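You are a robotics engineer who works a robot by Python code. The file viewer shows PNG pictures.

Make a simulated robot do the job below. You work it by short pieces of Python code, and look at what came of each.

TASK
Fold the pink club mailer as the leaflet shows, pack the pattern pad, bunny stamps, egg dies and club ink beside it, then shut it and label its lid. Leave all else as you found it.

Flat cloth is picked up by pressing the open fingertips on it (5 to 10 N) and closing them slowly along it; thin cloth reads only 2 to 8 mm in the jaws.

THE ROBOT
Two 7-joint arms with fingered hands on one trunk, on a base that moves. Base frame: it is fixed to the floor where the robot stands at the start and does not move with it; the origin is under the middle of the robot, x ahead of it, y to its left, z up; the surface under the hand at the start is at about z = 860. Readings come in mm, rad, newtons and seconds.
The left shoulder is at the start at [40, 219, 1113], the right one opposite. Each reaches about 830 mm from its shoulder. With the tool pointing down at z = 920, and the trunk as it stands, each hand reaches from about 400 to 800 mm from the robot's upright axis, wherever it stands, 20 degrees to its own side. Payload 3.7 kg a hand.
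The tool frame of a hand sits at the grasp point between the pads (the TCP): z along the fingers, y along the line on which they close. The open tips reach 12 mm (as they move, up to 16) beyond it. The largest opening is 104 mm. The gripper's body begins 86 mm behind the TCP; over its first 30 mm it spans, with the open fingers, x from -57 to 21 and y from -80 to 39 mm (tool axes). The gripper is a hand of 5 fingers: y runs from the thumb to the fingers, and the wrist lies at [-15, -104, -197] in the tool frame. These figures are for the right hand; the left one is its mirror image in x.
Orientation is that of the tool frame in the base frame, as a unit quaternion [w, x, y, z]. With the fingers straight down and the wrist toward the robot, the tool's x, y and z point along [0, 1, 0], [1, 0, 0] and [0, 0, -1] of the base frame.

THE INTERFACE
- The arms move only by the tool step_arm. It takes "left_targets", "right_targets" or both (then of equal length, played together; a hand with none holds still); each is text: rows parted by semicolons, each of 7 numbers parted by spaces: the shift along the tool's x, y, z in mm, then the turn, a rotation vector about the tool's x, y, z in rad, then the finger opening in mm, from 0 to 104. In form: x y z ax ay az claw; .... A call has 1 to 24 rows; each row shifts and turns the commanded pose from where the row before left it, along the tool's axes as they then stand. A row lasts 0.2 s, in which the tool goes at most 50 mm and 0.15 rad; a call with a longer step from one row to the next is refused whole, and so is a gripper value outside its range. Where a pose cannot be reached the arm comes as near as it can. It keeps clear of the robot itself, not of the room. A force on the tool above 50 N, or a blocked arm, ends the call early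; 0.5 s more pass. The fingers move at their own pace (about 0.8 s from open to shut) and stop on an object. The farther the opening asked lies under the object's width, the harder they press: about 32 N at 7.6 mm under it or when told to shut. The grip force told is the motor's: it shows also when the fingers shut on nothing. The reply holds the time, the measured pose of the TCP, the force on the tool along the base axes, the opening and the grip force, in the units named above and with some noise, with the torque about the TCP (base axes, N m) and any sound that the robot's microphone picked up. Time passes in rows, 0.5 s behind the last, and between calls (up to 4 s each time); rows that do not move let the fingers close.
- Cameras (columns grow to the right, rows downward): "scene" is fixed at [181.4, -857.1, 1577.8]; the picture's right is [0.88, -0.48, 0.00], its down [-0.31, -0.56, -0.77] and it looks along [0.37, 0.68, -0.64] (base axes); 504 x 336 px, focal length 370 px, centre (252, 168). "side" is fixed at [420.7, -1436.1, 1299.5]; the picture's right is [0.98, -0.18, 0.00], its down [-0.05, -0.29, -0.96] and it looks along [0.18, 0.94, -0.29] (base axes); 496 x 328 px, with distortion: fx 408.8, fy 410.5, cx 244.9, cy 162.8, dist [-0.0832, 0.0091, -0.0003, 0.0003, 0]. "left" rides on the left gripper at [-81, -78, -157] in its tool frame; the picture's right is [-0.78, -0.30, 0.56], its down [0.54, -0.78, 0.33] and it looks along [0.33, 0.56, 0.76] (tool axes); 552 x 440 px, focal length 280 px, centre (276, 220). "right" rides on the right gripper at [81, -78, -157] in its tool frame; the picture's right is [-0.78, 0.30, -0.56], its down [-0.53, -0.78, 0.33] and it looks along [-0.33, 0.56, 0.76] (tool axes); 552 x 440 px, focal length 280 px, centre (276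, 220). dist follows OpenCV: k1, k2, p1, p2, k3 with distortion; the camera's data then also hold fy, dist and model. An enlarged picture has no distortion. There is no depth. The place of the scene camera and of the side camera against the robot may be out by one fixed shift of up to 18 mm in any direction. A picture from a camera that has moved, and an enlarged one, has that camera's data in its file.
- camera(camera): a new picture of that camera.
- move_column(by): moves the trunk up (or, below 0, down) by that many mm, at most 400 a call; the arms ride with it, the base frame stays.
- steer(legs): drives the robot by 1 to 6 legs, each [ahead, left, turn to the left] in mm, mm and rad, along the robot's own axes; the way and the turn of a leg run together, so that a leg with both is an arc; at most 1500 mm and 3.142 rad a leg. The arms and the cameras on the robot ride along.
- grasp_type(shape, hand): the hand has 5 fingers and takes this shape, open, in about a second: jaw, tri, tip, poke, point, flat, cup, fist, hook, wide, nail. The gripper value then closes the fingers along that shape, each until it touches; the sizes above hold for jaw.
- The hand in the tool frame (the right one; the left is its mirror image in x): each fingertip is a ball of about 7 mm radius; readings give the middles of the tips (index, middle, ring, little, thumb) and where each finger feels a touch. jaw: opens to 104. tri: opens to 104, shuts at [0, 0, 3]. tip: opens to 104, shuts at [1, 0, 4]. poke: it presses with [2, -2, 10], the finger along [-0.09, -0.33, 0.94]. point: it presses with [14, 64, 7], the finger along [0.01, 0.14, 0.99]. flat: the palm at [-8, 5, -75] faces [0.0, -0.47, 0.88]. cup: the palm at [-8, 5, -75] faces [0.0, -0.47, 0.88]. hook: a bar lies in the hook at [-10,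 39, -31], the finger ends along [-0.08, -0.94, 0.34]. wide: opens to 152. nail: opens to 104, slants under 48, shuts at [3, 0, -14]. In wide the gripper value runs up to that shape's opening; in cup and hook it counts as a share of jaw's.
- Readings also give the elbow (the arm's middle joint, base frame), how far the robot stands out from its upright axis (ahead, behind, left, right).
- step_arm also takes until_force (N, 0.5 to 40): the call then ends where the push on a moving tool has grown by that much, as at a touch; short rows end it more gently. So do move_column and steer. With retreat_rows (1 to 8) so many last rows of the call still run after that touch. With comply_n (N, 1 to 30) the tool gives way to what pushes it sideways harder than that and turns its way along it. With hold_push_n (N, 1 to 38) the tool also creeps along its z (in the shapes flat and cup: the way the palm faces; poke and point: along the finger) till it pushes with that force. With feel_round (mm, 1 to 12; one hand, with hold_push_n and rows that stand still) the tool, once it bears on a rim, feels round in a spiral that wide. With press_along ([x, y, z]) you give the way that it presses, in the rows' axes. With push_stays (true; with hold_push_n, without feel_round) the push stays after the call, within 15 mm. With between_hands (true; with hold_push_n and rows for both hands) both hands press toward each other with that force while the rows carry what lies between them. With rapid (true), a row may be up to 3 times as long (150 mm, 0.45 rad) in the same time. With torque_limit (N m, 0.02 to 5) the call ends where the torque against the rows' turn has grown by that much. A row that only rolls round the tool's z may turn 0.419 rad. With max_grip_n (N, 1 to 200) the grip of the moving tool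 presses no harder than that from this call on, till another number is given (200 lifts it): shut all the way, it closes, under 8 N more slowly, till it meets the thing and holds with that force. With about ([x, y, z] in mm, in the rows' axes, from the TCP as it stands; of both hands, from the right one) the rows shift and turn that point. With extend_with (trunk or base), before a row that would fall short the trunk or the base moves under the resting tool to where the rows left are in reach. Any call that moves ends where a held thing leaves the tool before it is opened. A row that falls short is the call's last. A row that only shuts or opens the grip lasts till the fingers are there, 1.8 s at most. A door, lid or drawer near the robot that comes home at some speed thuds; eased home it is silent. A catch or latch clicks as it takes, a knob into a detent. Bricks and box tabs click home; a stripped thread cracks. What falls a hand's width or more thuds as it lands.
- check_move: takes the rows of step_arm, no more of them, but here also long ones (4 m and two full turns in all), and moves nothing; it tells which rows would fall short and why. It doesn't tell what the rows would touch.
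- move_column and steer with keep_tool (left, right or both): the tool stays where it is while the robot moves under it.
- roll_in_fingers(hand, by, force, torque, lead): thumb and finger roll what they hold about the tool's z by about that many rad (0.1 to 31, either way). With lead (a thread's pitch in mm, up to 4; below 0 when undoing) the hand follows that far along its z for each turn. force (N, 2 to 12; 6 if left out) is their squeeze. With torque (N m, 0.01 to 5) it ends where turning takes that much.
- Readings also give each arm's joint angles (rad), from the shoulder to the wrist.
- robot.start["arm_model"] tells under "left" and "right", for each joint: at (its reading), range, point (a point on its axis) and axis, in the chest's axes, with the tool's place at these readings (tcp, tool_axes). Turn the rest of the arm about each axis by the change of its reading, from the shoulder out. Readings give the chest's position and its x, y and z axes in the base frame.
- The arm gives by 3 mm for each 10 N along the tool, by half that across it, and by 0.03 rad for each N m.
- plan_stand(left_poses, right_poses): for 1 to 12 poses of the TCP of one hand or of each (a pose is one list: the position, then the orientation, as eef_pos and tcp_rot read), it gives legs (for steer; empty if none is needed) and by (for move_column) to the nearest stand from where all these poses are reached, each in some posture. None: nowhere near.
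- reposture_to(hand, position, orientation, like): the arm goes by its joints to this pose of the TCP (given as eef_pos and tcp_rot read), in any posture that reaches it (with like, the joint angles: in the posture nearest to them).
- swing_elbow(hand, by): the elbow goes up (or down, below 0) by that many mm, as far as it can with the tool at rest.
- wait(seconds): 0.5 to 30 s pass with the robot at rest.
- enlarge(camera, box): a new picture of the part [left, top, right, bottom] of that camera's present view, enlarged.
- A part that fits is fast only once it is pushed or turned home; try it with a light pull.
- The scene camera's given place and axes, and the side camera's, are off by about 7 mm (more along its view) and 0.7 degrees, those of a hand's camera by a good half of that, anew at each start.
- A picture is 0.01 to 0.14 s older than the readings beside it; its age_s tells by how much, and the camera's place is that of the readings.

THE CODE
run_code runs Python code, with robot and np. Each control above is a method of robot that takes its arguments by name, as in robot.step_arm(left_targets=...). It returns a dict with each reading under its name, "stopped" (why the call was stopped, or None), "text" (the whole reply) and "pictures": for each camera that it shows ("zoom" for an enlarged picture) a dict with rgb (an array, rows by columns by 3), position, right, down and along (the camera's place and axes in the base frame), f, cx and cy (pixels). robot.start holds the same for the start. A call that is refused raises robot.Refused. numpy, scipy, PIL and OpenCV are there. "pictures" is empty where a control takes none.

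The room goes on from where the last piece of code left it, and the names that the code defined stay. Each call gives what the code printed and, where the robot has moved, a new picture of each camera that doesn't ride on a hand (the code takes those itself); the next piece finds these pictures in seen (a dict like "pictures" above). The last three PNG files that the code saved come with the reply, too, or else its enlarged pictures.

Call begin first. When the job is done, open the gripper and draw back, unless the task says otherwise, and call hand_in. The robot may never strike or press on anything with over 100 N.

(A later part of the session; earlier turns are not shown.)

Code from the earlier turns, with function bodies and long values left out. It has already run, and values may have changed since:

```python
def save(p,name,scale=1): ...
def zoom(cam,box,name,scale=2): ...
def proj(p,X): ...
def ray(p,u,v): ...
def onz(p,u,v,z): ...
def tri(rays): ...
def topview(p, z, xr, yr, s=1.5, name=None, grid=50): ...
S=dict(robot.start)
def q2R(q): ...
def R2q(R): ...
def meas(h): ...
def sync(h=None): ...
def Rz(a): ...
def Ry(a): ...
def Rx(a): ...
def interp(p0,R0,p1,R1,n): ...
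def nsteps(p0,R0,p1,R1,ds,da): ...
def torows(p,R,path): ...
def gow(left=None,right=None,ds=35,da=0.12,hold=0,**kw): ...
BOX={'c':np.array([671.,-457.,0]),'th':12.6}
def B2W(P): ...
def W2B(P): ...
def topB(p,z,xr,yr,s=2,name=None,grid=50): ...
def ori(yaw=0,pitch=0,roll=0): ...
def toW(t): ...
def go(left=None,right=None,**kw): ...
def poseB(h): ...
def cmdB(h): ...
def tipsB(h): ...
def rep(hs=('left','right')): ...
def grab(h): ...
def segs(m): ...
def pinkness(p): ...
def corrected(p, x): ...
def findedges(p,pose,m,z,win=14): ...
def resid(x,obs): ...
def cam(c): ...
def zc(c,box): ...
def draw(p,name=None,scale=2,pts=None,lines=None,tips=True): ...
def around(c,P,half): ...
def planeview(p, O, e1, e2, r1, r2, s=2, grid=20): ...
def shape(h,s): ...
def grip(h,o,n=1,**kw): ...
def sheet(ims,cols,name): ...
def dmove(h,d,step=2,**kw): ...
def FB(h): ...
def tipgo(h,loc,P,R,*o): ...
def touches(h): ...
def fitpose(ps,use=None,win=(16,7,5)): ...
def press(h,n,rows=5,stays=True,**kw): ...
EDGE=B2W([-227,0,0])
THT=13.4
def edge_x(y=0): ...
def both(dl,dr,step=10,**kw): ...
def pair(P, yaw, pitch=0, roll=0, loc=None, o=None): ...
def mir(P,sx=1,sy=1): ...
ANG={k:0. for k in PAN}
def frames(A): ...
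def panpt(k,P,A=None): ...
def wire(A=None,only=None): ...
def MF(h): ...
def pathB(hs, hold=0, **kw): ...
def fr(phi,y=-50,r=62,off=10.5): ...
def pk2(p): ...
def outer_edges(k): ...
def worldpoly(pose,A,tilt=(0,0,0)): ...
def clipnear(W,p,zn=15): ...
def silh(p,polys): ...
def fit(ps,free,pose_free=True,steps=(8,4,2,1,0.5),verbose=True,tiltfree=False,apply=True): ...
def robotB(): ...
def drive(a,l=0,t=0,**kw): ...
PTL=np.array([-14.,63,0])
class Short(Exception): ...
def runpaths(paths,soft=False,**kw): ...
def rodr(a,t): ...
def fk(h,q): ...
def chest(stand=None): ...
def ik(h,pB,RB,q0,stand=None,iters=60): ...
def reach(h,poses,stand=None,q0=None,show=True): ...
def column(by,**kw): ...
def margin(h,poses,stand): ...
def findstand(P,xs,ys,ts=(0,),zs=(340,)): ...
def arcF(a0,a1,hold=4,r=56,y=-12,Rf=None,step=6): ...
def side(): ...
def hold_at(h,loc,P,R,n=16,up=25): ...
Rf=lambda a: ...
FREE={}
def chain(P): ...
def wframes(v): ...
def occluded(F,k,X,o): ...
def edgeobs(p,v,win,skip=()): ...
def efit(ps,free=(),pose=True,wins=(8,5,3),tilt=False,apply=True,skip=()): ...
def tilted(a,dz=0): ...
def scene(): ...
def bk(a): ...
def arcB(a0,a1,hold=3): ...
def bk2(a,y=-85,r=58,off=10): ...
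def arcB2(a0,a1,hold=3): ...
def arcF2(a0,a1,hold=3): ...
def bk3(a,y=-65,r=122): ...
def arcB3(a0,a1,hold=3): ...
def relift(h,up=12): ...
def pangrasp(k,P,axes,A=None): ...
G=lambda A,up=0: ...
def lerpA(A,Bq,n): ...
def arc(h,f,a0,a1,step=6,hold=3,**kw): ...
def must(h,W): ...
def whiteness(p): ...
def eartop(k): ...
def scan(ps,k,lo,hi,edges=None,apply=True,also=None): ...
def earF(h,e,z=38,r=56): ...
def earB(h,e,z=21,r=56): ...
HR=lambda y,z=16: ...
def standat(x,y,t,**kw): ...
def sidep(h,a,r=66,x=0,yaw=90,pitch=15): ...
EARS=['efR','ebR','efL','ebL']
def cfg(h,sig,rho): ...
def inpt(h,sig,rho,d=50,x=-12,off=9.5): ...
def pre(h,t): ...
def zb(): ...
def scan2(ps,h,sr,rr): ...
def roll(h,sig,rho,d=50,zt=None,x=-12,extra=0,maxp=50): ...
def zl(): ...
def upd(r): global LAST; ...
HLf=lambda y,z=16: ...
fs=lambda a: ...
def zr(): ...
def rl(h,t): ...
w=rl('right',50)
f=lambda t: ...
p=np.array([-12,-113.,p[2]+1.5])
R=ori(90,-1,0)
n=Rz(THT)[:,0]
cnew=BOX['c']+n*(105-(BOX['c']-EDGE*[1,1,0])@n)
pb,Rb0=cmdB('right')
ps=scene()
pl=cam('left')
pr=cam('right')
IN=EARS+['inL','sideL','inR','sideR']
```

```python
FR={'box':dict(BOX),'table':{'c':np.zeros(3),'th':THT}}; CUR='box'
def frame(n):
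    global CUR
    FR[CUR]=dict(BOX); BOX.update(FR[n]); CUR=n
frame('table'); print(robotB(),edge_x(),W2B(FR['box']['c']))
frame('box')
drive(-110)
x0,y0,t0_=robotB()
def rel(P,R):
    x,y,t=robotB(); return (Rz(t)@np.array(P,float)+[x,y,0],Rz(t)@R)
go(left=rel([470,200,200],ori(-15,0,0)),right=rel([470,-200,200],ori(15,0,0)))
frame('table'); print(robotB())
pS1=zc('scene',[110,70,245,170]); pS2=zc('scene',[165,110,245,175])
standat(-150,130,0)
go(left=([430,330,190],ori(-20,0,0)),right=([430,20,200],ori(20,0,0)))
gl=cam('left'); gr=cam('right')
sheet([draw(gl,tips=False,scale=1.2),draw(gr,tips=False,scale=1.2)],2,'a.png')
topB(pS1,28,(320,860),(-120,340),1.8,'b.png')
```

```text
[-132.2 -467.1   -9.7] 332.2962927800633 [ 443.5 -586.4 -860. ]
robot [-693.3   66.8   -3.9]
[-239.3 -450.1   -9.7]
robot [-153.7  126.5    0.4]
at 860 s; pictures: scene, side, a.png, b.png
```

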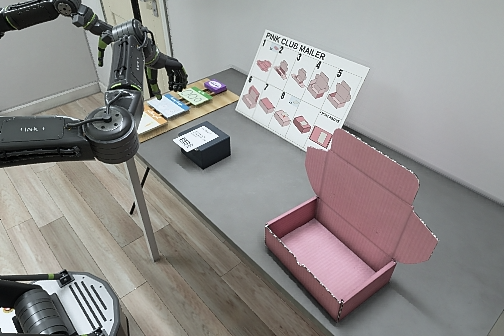

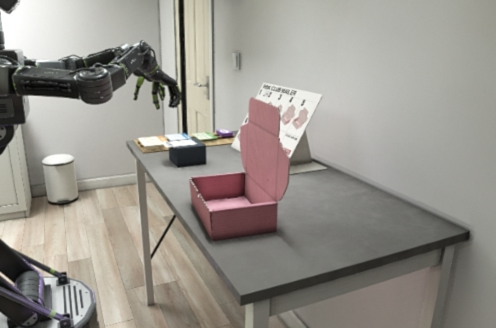

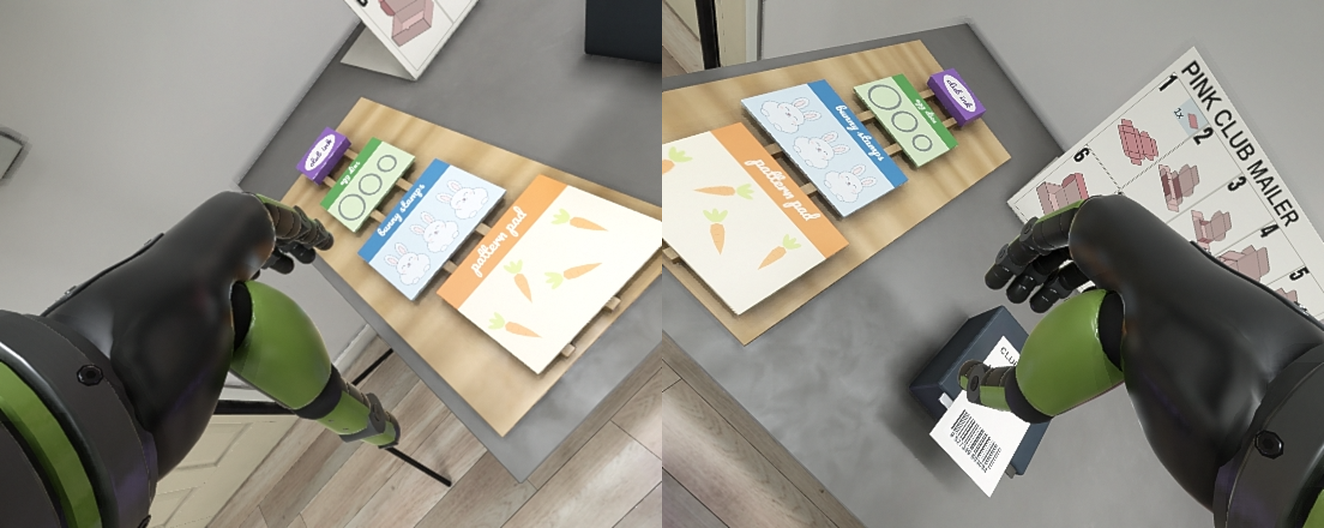

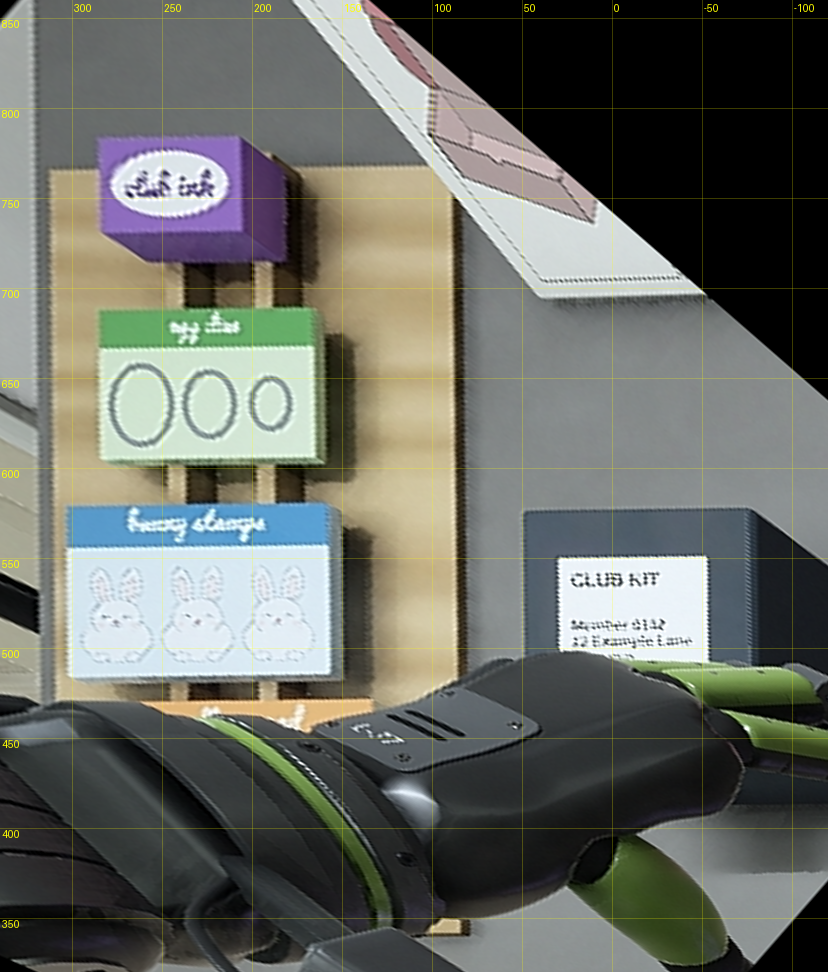

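```python
L_={'pad':[(539,175),(437,292),(539,375),None],'bunny':[(437,159),(358,252),(413,301),(506,190)],'egg':[(376,138),(321,203),(355,232),(415,156)],'ink':[(326,127),(296,168),(314,183),(349,138)]}
R_={'pad':[(849,243),(738,125),None,(740,312)],'bunny':[(908,179),(825,80),(741,95),(840,217)],'egg':[(957,145),(902,74),(853,85),(918,168)],'ink':[(986,112),(951,68),(929,75),(963,124)]}
for k in L_:
    for a,b in zip(L_[k],R_[k]):
        if a and b:
            X,e=tri([ray(gl,a[0]/1.2,a[1]/1.2),ray(gr,(b[0]-662)/1.2,b[1]/1.2)]); print(k,W2B(X),e)
z1=zc('left',[230,60,552,340]); z2=zc('right',[0,20,320,280])
sheet([topB(z1,29,(330,800),(80,320),2,grid=20),topB(z2,29,(330,800),(80,320),2,grid=20)],2,'a.png')
```

```text
pad [476.4 137.3  21.9] [0.4, 0.4]
pad [472.8 286.1  21.6] [2.2, 2.2]
bunny [585.7 164.9  21.9] [0.5, 0.5]
bunny [585.5 309.2  21.8] [0.7, 0.7]
bunny [488.  309.   27.1] [2.0, 2.0]
bunny [489.3 164.3  22.9] [2.4, 2.4]
egg [692.8 174.1  20.3] [0.3, 0.3]
egg [693.  292.1  23.1] [0.7, 0.7]
egg [609.5 292.7  24.5] [0.7, 0.7]
egg [614.9 172.4  18.5] [2.0, 2.0]
ink [786.3 196.5  28.2] [1.9, 1.9]
ink [775.2 275.2  33.8] [1.5, 1.5]
ink [727.5 276.1  29. ] [0.5, 0.5]
ink [724.9 194.7  28.6] [2.1, 2.1]
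at 862 s; pictures: a.png
```

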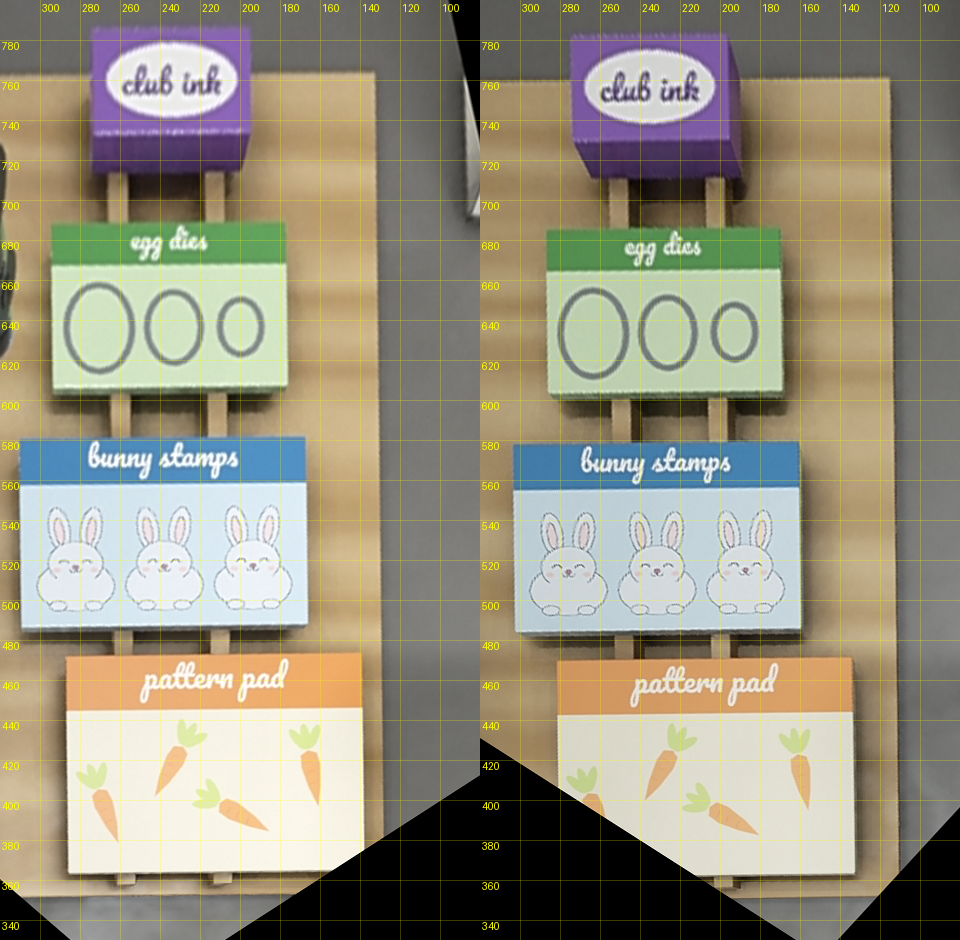

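```python
go(right=([330,-60,200],ori(20,0,0)))
shape('left','point'); Rq=ori(-10,-8,0)
W=[tipgo('left',PTL,[482,214,90],Rq),tipgo('left',PTL,[482,214,40],Rq)]; must('left',W)
go(left=W[0]); go(left=W[1],ds=15,hold=1)
pl=cam('left'); sheet([topB(pl,22.5,(340,600),(110,320),2.5,grid=20),topB(pl,20,(340,600),(110,320),2.5,grid=20)],2,'a.png'); print(tipsB('left')[0])
```

```text
[481.3 217.4  36.6]
at 871 s; pictures: scene, side, a.png
```

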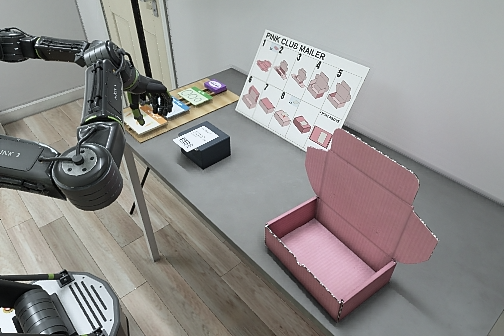

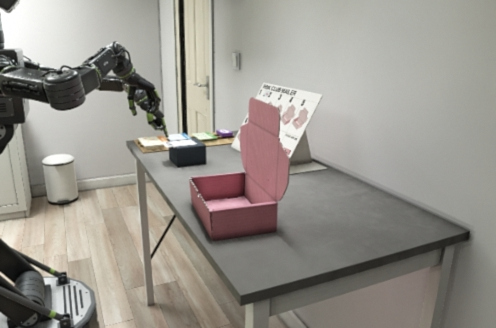

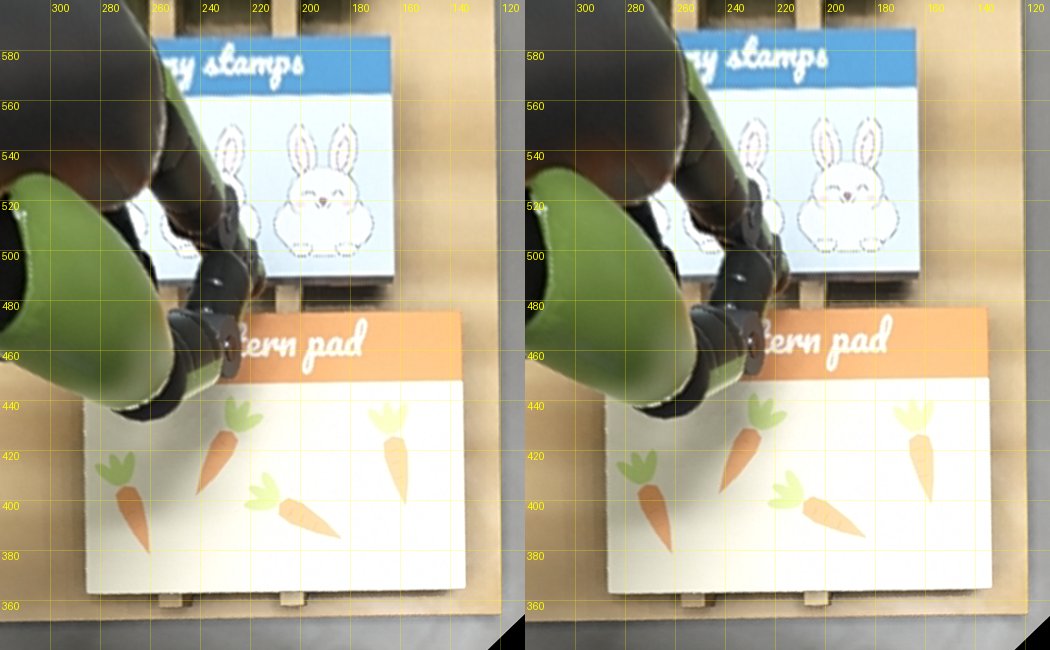

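```python
p,R=cmdB('left'); t=tipsB('left')[0]; go(left=(p+[483-t[0],213.5-t[1],0],R),hold=1); t=tipsB('left')[0]; print(t)
dmove('left',[0,0,23.5-t[2]],step=1.2,until_force=1.5); rep('left'); print(tipsB('left')[0])
dmove('left',[-19,0,0],step=2.5,hold=2); rep('left')
dmove('left',[4,0,0],step=4); dmove('left',[0,0,70],step=15)
shape('left','wide'); print(S['left_fingertips'],S['left_gripper_width'])
grip('left',132,2); print(S['left_fingertips'],S['left_gripper_width'])
go(left=([400,290,130],ori(0,0,0)),hold=1)
pl=cam('left'); topB(pl,22.5,(320,600),(110,320),2.5,'a.png',grid=20)
```

```text
[481.7 212.9  35.5]
left tcp [425.7 234.5  34.8] err [ 1.1 -0.2 -2. ] ang 0.3 F [ 0.1 -0.1  0. ] w 0.0 g 0.0
[482.2 211.4  24.9]
left tcp [407.1 236.2  35.9] err [ 1.4  1.4 -0.9] ang 0.3 F [-0.1  0.5 -0.2] w 96.1 g 0.0
  >> left_mean force: [0.29, -0.03, 0.15] | right_mean force: [0.17, -0.06, 0.13]
[[-6.9, 81.5, -14.2], [10.8, 79.8, -11.2], [28.1, 74.3, -12.3], [45.4, 66.5, -27.4], [-3.3, -81.5, -11.7]] 127.2
[[-6.1, 71.4, -5.5], [11.0, 73.4, -4.7], [27.2, 73.8, -8.6], [43.3, 69.6, -30.0], [-0.4, -73.0, -6.0]] 132.5
at 882 s; pictures: scene, side, a.png
```

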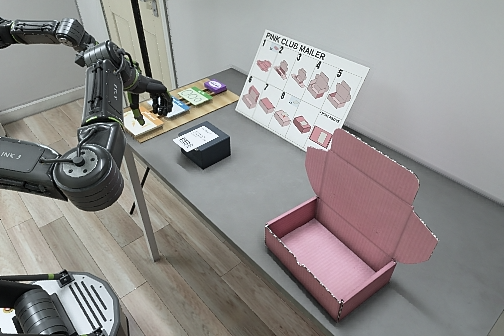

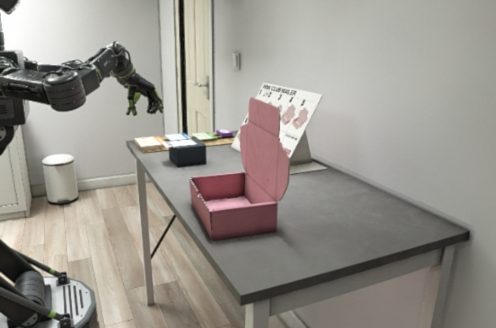

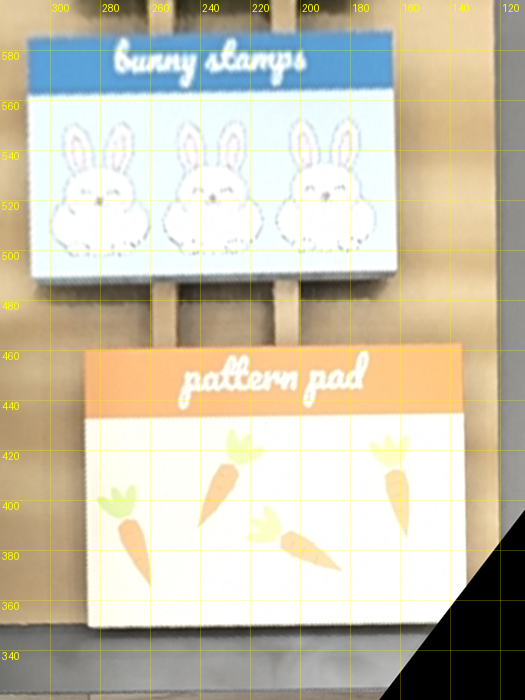

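```python
Rg=ori(0.8,0,0)
go(left=([405.5,224.5,70],Rg,124)); go(left=([405.5,224.5,34],Rg),ds=12,hold=2); rep('left'); print(tipsB('left'))
p,R=cmdB('left'); e=poseB('left')[0]-p
go(left=(np.array([405.5,224.5,18.5])-e*[1,1,0.5],Rg),ds=2,until_force=3); rep('left'); print(tipsB('left'))
grip('left',90,4,max_grip_n=16); rep('left'); print(tipsB('left'))
dmove('left',[0,0,14],step=3,hold=4); rep('left')
sheet([draw(cam('left'),scale=1.2),draw(zc('scene',[110,75,200,145]),scale=1.3)],2,'a.png')
```

```text
left tcp [406.8 224.6  33.3] err [ 1.3  0.1 -0.7] ang 0.1 F [ 0.5  0.4 -0.2] w 122.1 g 0.0
  >> left_mean force: [0.2, 0.11, -0.57] | right_mean force: [0.22, 0.39, -0.24]
[[474.5 220.   36.4]
 [476.  236.6  34.8]
 [476.1 254.   38.5]
 [472.6 268.6  59.4]
 [336.8 224.   36.5]]
left tcp [406.3 226.   18.3] err [ 2.2  1.6 -0.6] ang 0.1 F [-0.5 -0.8  0.1] w 122.1 g 0.1
[[474.  221.3  21.4]
 [475.5 238.   19.8]
 [475.6 255.4  23.5]
 [472.1 269.9  44.4]
 [336.3 225.4  21.5]]
left tcp [406.2 225.2  21.7] err [2.1 0.8 2.9] ang 0.4 F [-1.8  0.   5.8] w 100.4 g 16.4
  >> left_mean force: [-0.04, 0.33, 3.75] | left_touch: [[-4.8, 57.7, -3.9], [10.9, 56.8, 1.8], [29.4, 65.0, 2.8], -, [-0.9, -54.0, -4.5]] | right_mean force: [-0.15, 0.2, -0.06]
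[[467.5 220.3  22.1]
 [468.6 237.3  20.3]
 [468.6 255.5  22.9]
 [460.3 268.9  39.7]
 [348.2 223.2  20.5]]
left tcp [406.4 225.1  31.5] err [ 2.3  0.8 -1.4] ang 0.2 F [ 1.2 -0.4 -1.1] w 100.5 g 16.4
  >> left_mean force: [-0.14, 0.1, -0.73] | left_touch: [[-6.7, 57.5, -3.0], [10.4, 57.2, 3.0], [26.8, 57.4, -3.4], -, [-0.9, -53.3, -3.1]] | right_mean force: [-0.12, -0.01, 0.13]
at 890 s; pictures: scene, side, a.png
```

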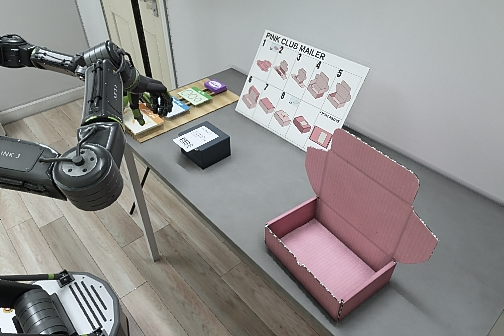

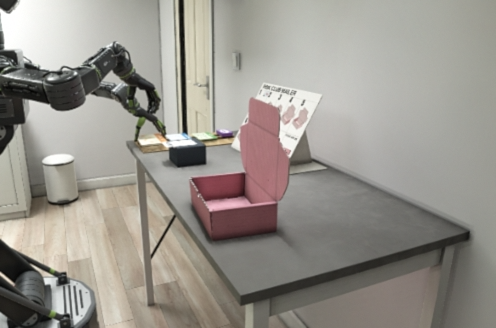

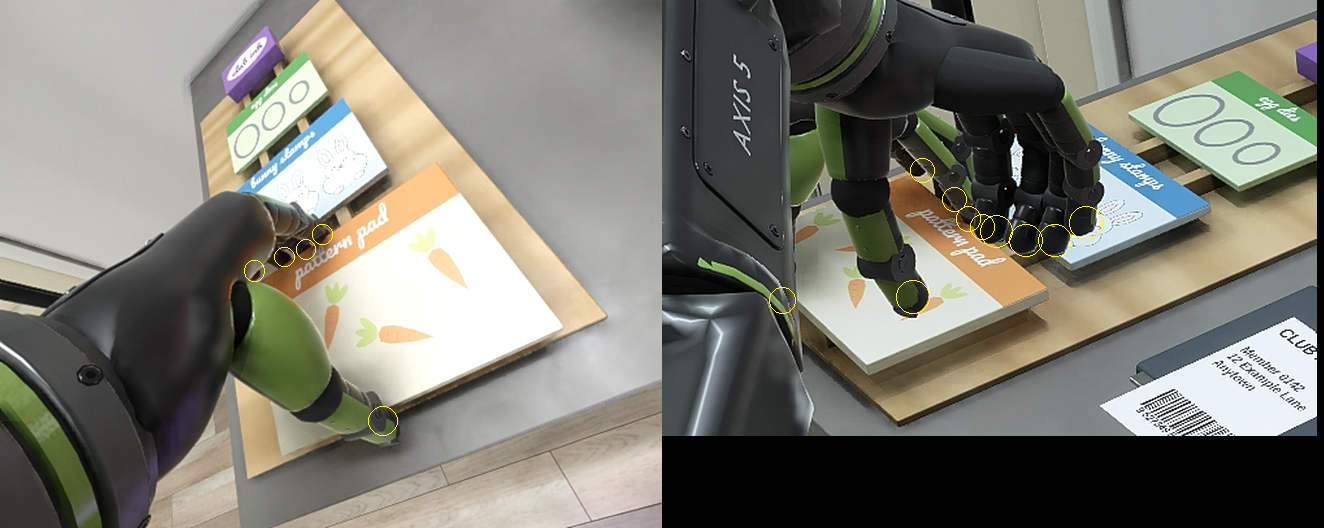

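```python
dmove('left',[0,0,110],step=12); go(left=([340,260,160],Rg),ds=15)
TSTAND=robotB()
def standW(fr_,x,y,t):
    frame(fr_); standat(x,y,t)
frame('box'); 
FREE['front']=FREE['front'][:2]
standat(-600,-40,3); rep('left')
print(poseB('right')[0])
go(left=([-60,14,150],ori(0,0,0)),ds=15,da=0.05,hold=1)
ps=scene(); pr=cam('right'); pl=cam('left')
efit([ps,pr],['back','front','lid'],skip=IN,wins=(6,4,3))
sheet([draw(ps,lines=wire(),scale=1.3),draw(pr,lines=wire(),scale=1.2)],2,'a.png')
```

```text
robot [-598.9  -29.8    2.5]
left tcp [-113.9  120.6  159.5] err [0. 0. 0.] ang 0.0 F [-0.4 -0.9 -0.9] w 101.1 g 15.8
  >> left_touch: [[-6.2, 56.3, -2.8], [11.7, 55.9, 3.5], [27.2, 56.0, -1.8], -, [-0.4, -53.6, -2.3]]
[-110.9 -198.6  197. ]
efit {'x': 562.8, 'y': -467.7, 'th': 7.7, 'back': 79.5, 'front': 94.2, 'lid': 8.8} n 143 {'back': 0, 'front': 39, 'lid': 0} med 0.47
at 900 s; pictures: scene, side, a.png
```

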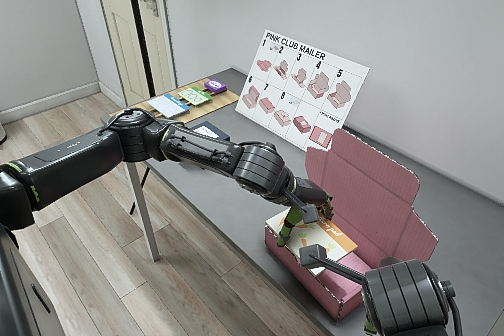

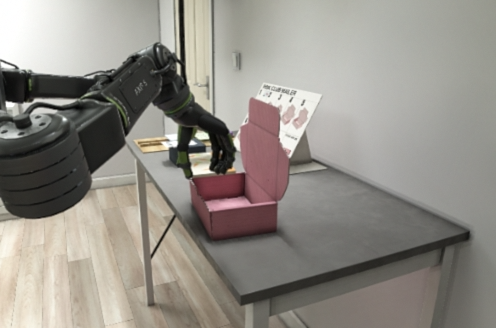

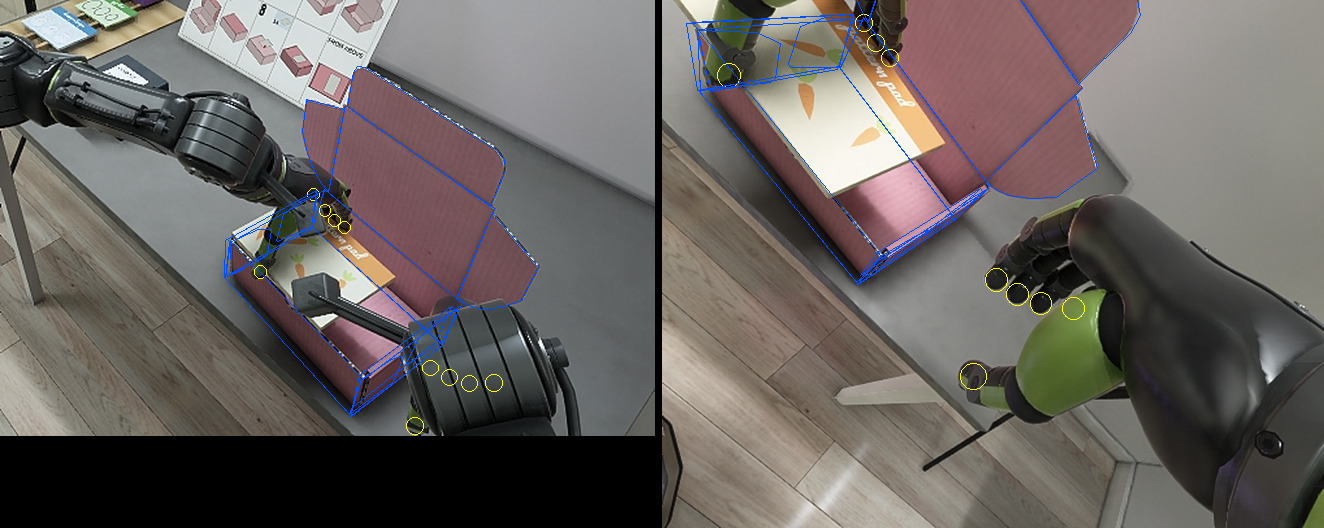

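```python
FREE['front']=FREE['front'][:2]+chain([(-77.8,-112),(-77.8,112)])
for s,n in ((1,'L'),(-1,'R')): FREE['side'+n]=FREE['side'+n][:2]+chain(mir([(-74,119.3),(74,119.3)],1,s))
SK=EARS+['inL','inR','floor']
BOX['c']=np.array([571.5,-466.5,0]); BOX['th']=7.7; ANG.update(front=86.5,back=88,lid=0)
go(right=([-90,-260,200],ori(30,0,0)),hold=1); ps=scene(); pr=cam('right')
efit([ps,pr],['back','front','lid'],skip=SK,wins=(5,4,3)); efit([ps],['back','front','lid'],skip=SK,wins=(4,3),apply=False)
sheet([draw(zc('scene',[250,180,440,330]),lines=wire(),scale=1.3),draw(pr,lines=wire(),scale=1.2)],2,'a.png')
```

```text
efit {'x': 573.2, 'y': -467.1, 'th': 7.7, 'back': 88.9, 'front': 86.6, 'lid': -0.6} n 207 {'back': 0, 'front': 56, 'lid': 0} med 0.38
efit {'x': 575.9, 'y': -466.6, 'th': 7.7, 'back': 90.6, 'front': 84.8, 'lid': -2.1} n 126 {'back': 0, 'front': 30, 'lid': 0} med 0.30
at 902 s; pictures: scene, side, a.png
```

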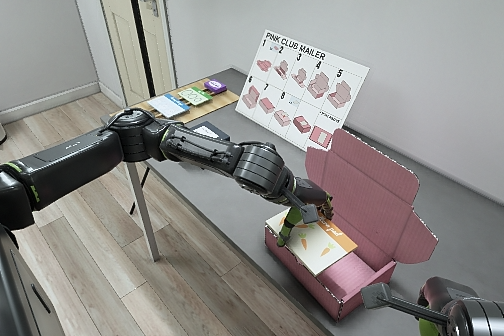

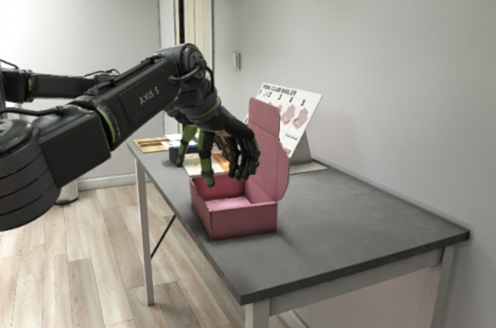

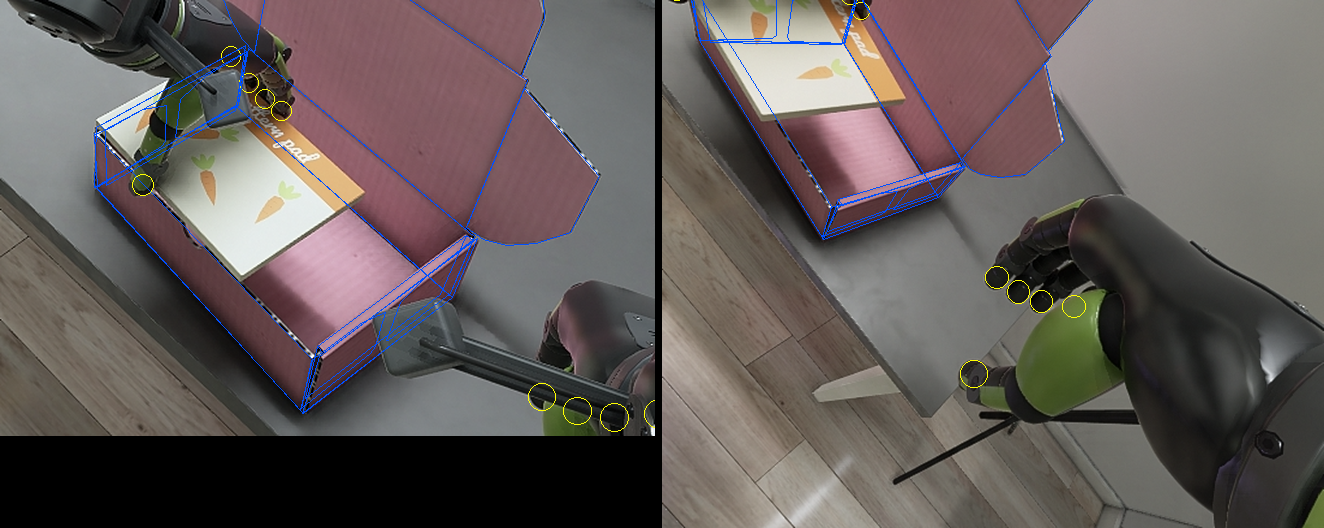

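```python
ANG.update(back=88.5,front=86.5,lid=0)
Rp_=ori(0,0,0)
go(left=([-2,14,125],Rp_),ds=12,hold=1); e=poseB('left')[0]-cmdB('left')[0]; print(e)
go(left=(np.array([-2,14,85])-e*[1,1,0],Rp_),ds=8,hold=1); rep('left')
dmove('left',[0,0,-78],step=4,until_force=2.5); rep('left'); print(tipsB('left')[[0,1,4]])
sheet([draw(zc('scene',[250,180,440,330]),scale=1.3),draw(cam('right'),scale=1.2)],2,'a.png')
```

```text
[ 0.4 -2.5  0.3]
left tcp [-2.9 13.9 84.4] err [-0.4 -2.7 -0.6] ang 0.1 F [ 0.3 -0.2 -1.6] w 99.4 g 15.6
  >> left_touch: [[-6.2, 54.9, -0.3], [11.5, 54.9, 3.7], [26.9, 55.7, -0.5], -, [-0.3, -55.1, -1.7]]
left tcp [-0.5 15.2 13.2] err [0. 0. 0.] ang 0.0 F [-1.   0.4 -0.1] w 100.3 g 15.7
  >> left_touch: [[-5.8, 55.1, -1.7], [11.6, 54.7, 3.1], [27.4, 55.3, -2.4], -, [0.2, -54.4, -1.9]] | stopped in row 20 (left hand): the force on the tool changed by as much as was asked; the commanded pose now lies on the row's line, as far along as the tool got
[[ 59.5   9.2  11. ]
 [ 59.8  26.3  10. ]
 [-61.8  14.4  11.5]]
at 910 s; pictures: scene, side, a.png
```

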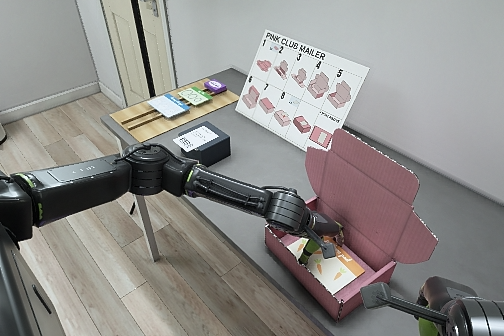

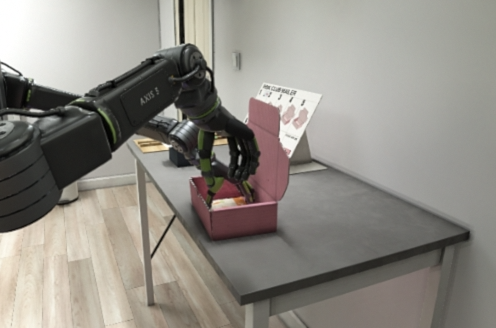

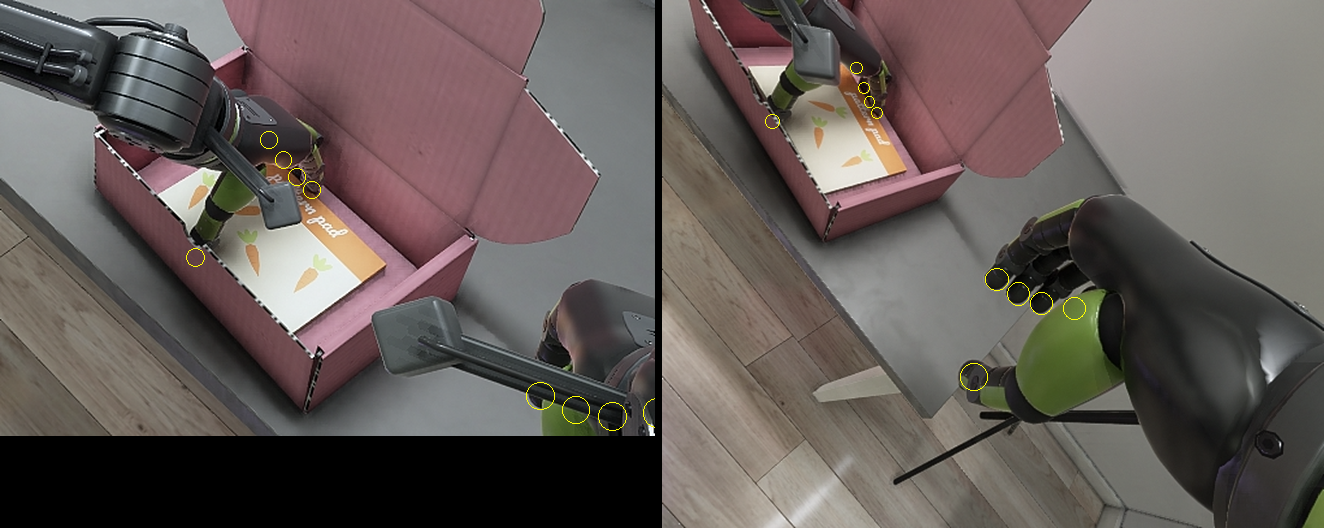

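```python
grip('left',117,3); rep('left')
dmove('left',[0,0,24],step=5); grip('left',84,2); TH=np.array(S['left_fingertips'][4]); print(TH,S['left_fingertips'][0])
Rt=ori(0,13,0)
go(left=tipgo('left',TH,[-66,2,30],Rt),ds=8,da=0.06); go(left=tipgo('left',TH,[-66,2,12.5],Rt),ds=4,hold=1); rep('left')
go(left=tipgo('left',TH,[-49,2,12.5],Rt),ds=3,hold=1); rep('left')
go(left=tipgo('left',TH,[-56,2,14],Rt),ds=5); go(left=tipgo('left',TH,[-60,2,130],Rt),ds=20)
go(left=([-130,170,170],ori(-10,0,0)))
ps=scene(); pl=cam('left'); pr=cam('right'); efit([ps,pr,pl],['back','front','lid'],skip=SK,wins=(5,4,3)); topB(pl,12,(-110,110),(-140,140),2.2,'a.png',grid=20)
```

```text
left tcp [-2.  13.7 13.6] err [-1.5 -1.4  0.4] ang 0.2 F [-0.3  0.2  0.5] w 118.0 g 0.1
  >> left_mean force: [-0.35, 0.06, -0.23] | left_touch: [-, [10.6, 79.6, -16.8], -, -, [-3.6, -72.9, -4.0]] | right_mean force: [-0.3, -0.07, 0.0]
[ -1.4 -49.4   2.7] [-5.5, 48.4, 3.8]
left tcp [-21.2   3.8  27. ] err [-2.7  0.4  0.8] ang 0.6 F [-0.3  0.3  0.1] w 83.3 g 0.0
left tcp [-2.9  2.2 27.6] err [-1.4 -1.2  1.4] ang 0.5 F [ 0.2 -0.6 -0.2] w 82.3 g 0.0
  >> left_touch: [-, -, -, -, [0.2, -44.9, 8.6]]
efit {'x': 569.8, 'y': -466.7, 'th': 7.8, 'back': 89.2, 'front': 85.4, 'lid': -0.8} n 295 {'back': 0, 'front': 119, 'lid': 0} med 0.26
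at 922 s; pictures: scene, side, a.png
```

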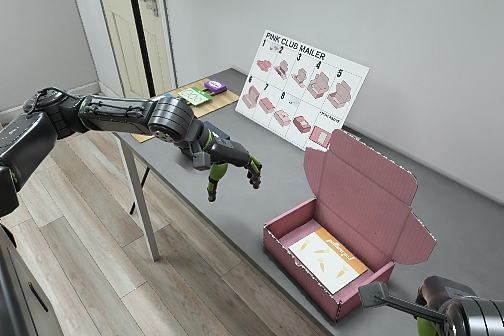

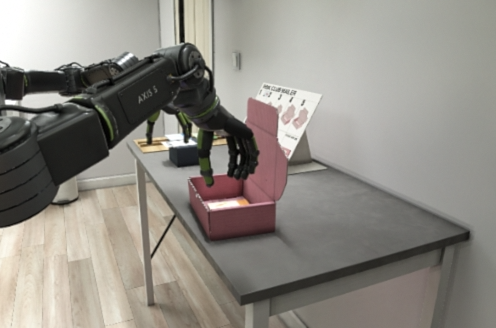

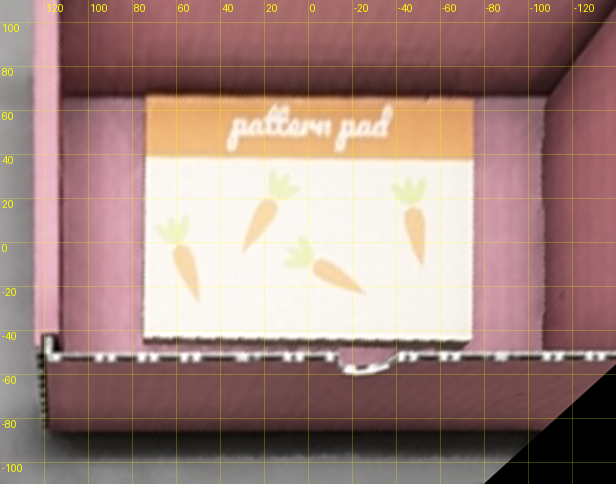

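```python
go(right=rel([450,-210,200],ori(15,0,0)),left=rel([450,210,180],ori(-10,0,0)))
shape('left','tri'); print(S['left_fingertips'])
frame('table'); standat(-70,110,0)
go(left=([545,310,120],ori(0,0,0)),right=([400,-120,200],ori(15,0,0)),hold=1)
pl=cam('left'); sheet([topB(pl,20,(470,800),(140,330),2.2,grid=20),topB(pl,31.5,(470,800),(140,330),2.2,grid=20)],2,'a.png'); print(W2B(pl['position']))
```

```text
[[-8.8, 59.3, 2.8], [8.8, 59.2, 3.9], [25.2, -6.6, -53.7], [36.6, -10.1, -56.5], [-0.8, -60.0, 2.2]]
robot [-83.  102.1   1.1]
[465.4 233.  282.8]
at 932 s; pictures: scene, side, a.png
```

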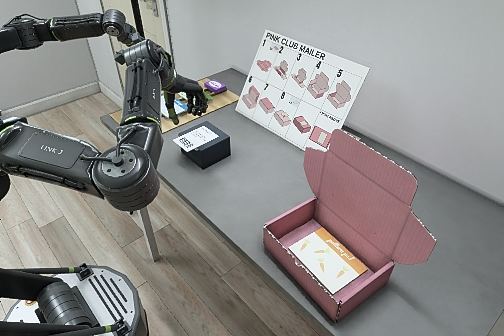

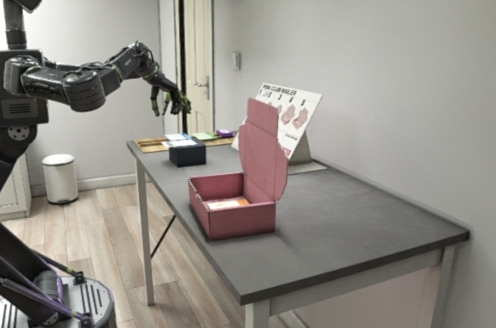

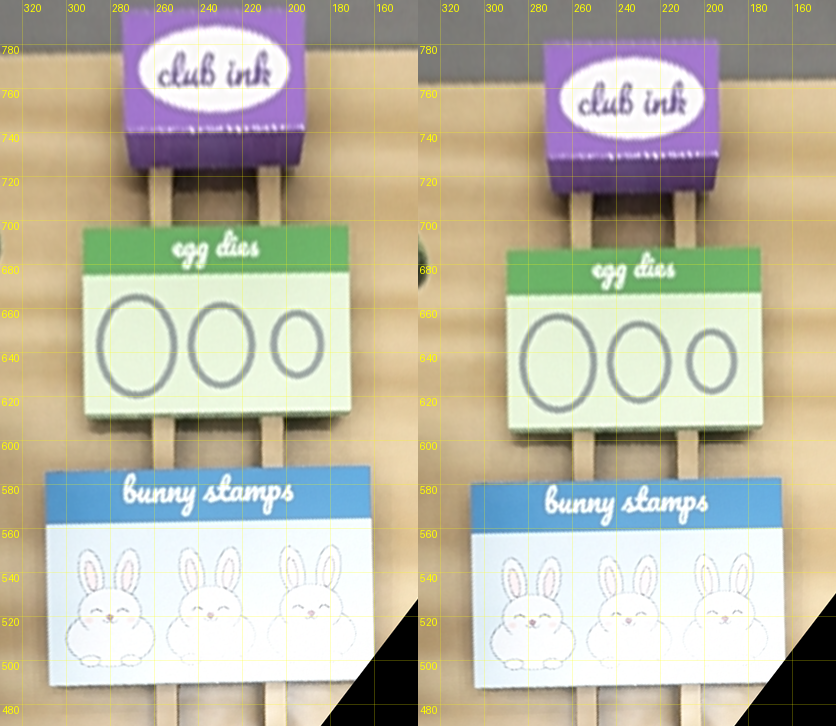

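```python
def precise(h,P,R,*o,ds=10):
    go(**{h:(np.array(P,float),R)+tuple(o)},ds=ds,hold=1)
    ms=[]
    for i in range(2): upd(robot.wait(seconds=0.5)); ms.append(poseB(h)[0])
    e=np.mean(ms,0)-np.array(P,float); return e
def pick(c,zball,op,yaw=0.9,force=10,w=None):
    R=ori(yaw,0,0); zt=zball+3.5
    go(left=([c[0],c[1],zt+55],R,op)); e=precise('left',[c[0],c[1],zt+22],R)
    go(left=(np.array([c[0],c[1],zt+20])-e,R),ds=3)
    r=go(left=(np.array([c[0],c[1],zt])-e,R),ds=2,until_force=2.5); rep('left'); print(tipsB('left')[[0,1,4]])
    if r['bad']: raise Short('touched on the way down')
    grip('left',0,4,max_grip_n=force); rep('left')
    dmove('left',[0,0,14],step=3,hold=4); rep('left')
pick((538.3,231),17,104)
sheet([draw(cam('left'),scale=1.2)],1,'a.png')
```

```text
left tcp [538.1 230.7  17.6] err [ 2.3 -1.6 -2.2] ang 0.1 F [-0.7 -0.3  0. ] w 103.6 g 0.2
[[597.5 222.8  14.9]
 [597.2 240.4  13.8]
 [478.1 228.9  15.3]]
left tcp [538.1 230.7  17.7] err [ 2.3 -1.6 -2.1] ang 0.1 F [ 0.  -0.3  0.1] w 90.8 g 9.9
  >> left_mean force: [-0.03, 0.11, 0.04] | left_touch: [[-10.1, 48.5, -4.5], [8.5, 47.6, 1.5], -, -, [-0.6, -47.7, -3.9]] | right_mean force: [-0.07, 0.09, 0.21]
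left tcp [537.2 232.2  32.9] err [ 1.4 -0.  -0.9] ang 0.1 F [-0.4 -0.4  0.5] w 91.5 g 10.4
  >> left_mean force: [-0.19, 0.04, -0.4] | left_touch: [[-9.0, 47.7, -3.3], [8.7, 47.4, 0.9], -, -, [0.7, -47.9, -2.8]] | right_mean force: [0.29, -0.04, -0.09]
at 942 s; pictures: scene, side, a.png
```

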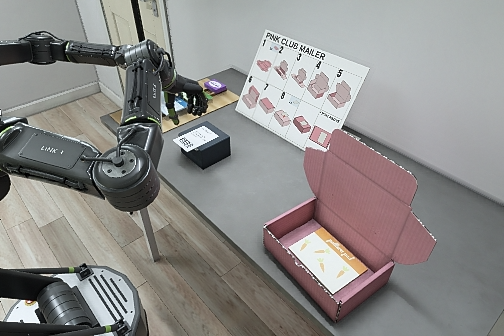

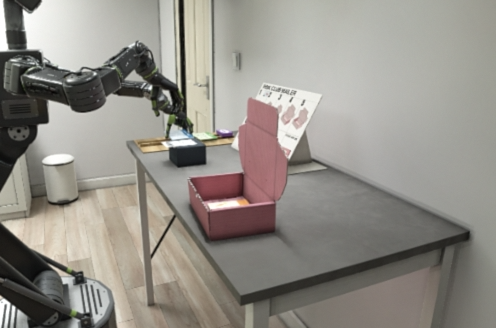

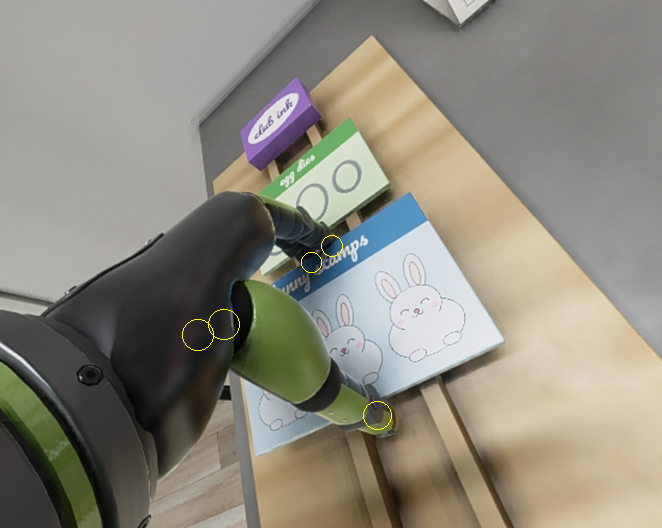

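```python
def carry():
    p,R=cmdB('left'); go(left=([p[0],p[1],160],R),ds=12)
    x,y,t=robotB(); go(left=([x+470,y+150,165],R),ds=15,right=([x+450,y-210,200],ori(15,0,0)))
    drive(-150-robotB()[0]); frame('box'); standat(-600,-40,3)
    if not any(LAST.get('left_touch') or []): print('NO TOUCH?')
    go(right=([-90,-260,200],ori(30,0,0)),left=([-60,0,150],ori(0,0,0)),ds=15,da=0.05,hold=1)
    efit([scene(),cam('right')],['back','front','lid'],skip=SK,wins=(5,4,3),apply=False)
def place(x,y,zmin,op):
    R=ori(0,0,0); go(left=([x,y,125],R),ds=12); e=precise('left',[x,y,zmin+30],R,ds=8)
    go(left=(np.array([x,y,zmin])-e*[1,1,0],R),ds=2.5,until_force=2); rep('left')
    dmove('left',[0,0,0.8],step=1); grip('left',op,3); rep('left')
    dmove('left',[0,0,20],step=5); dmove('left',[-6,0,95],step=15); go(left=([-130,170,170],ori(-10,0,0)))
    ps=scene(); pl=cam('left'); pr=cam('right'); efit([ps,pr,pl],['back','front','lid'],skip=SK,wins=(5,4,3)); return pl
carry(); pl=place(2,-4,15,104); topB(pl,19,(-110,110),(-140,140),2,'a.png',grid=20)
```

```text
STOPPED: stopped in row 10 (left hand): the held thing left the tool; the commanded pose is now the measured one []
Traceback (most recent call last):
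  File "code107", line 3, in carry
    p,R=cmdB('left'); go(left=([p[0],p[1],160],R),ds=12)
                      ~~^^^^^^^^^^^^^^^^^^^^^^^^^^^^^^^^
  File "code8", line 6, in go
    def go(left=None,right=None,**kw): return gow(toW(left),toW(right),**kw)
                                              ~~~^^^^^^^^^^^^^^^^^^^^^^^^^^^
  File "code5", line 55, in gow
    return runpaths(paths,**kw)
  File "code34", line 6, in runpaths
    if r.get('bad') and not soft and not ('as much as was asked' in str(r['stopped'])): raise Short(str(r['stopped']))
                                                                                        ^^^^^^^^^^^^^^^^^^^^^^^^^^^^^^
Short: stopped in row 10 (left hand): the held thing left the tool; the commanded pose is now the measured one
at 945 s; pictures: scene, side
```

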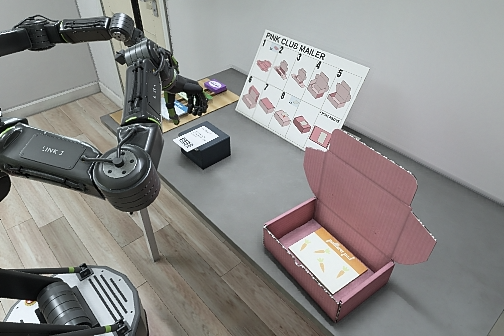

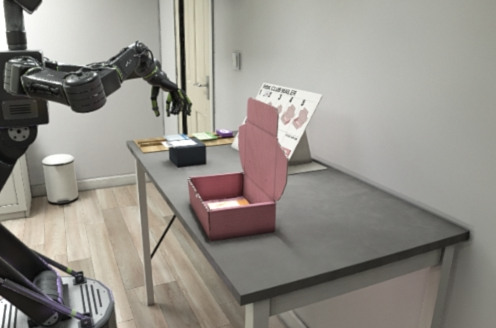

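```python
print(LAST['text'][-900:]); rep('left')
grip('left',104,2); go(left=([545,310,130],ori(0,0,0)),hold=1)
pl=cam('left'); sheet([draw(pl,tips=False,scale=1.2),topB(pl,20,(440,800),(110,350),1.5,grid=20)],2,'a.png')
```

```text
4]
left_elbow: [126.8, 510.1, 1148.8]
right_eef_pos: [416.4, -25.0, 1060.6]
right_tcp_rot: [0.0, 0.512, 0.859, 0.0]
right_contact_force: [-0.4, 0.3, 0.1]
right_moment: [0.02, 0.01, -0.03]
right_gripper_width: 43.9
right_grasp_force: 0.0
right_shape: jaw
right_fingertips: [[6.0, 29.2, 4.4], [-11.0, 28.6, 3.7], [-27.0, 29.7, -0.5], [-43.5, 32.5, -12.3], [0.2, -30.2, 2.9]]
right_joint angles: [1.382, 1.101, -1.112, 2.086, 1.218, -1.368, 0.709]
right_elbow: [213.2, -341.8, 1175.5]
left joints allow a turn about the tool's z of: [1.745, -1.571]
trunk travel left (down, up): [-431.0, 41.0]
robot x, y, heading: [-104.3, 80.1, 0.253]
stands out: [686.0, 321.0, 429.0, 568.0]
chest position: [-96.2, 85.6, 1192.8]
chest axes: [[0.969, 0.2469, -0.0029], [-0.2469, 0.969, 0.0007], [0.003, 0.0, 1.0]]
stopped in row 10 (left hand): the held thing left the tool; the commanded pose is now the measured one
left tcp [536.9 231.7 130.4] err [0. 0. 0.] ang 0.0 F [0.4 0.4 0. ] w 73.4 g 0.0
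  >> stopped in row 10 (left hand): the held thing left the tool; the commanded pose is now the measured one
at 949 s; pictures: scene, side, a.png
```

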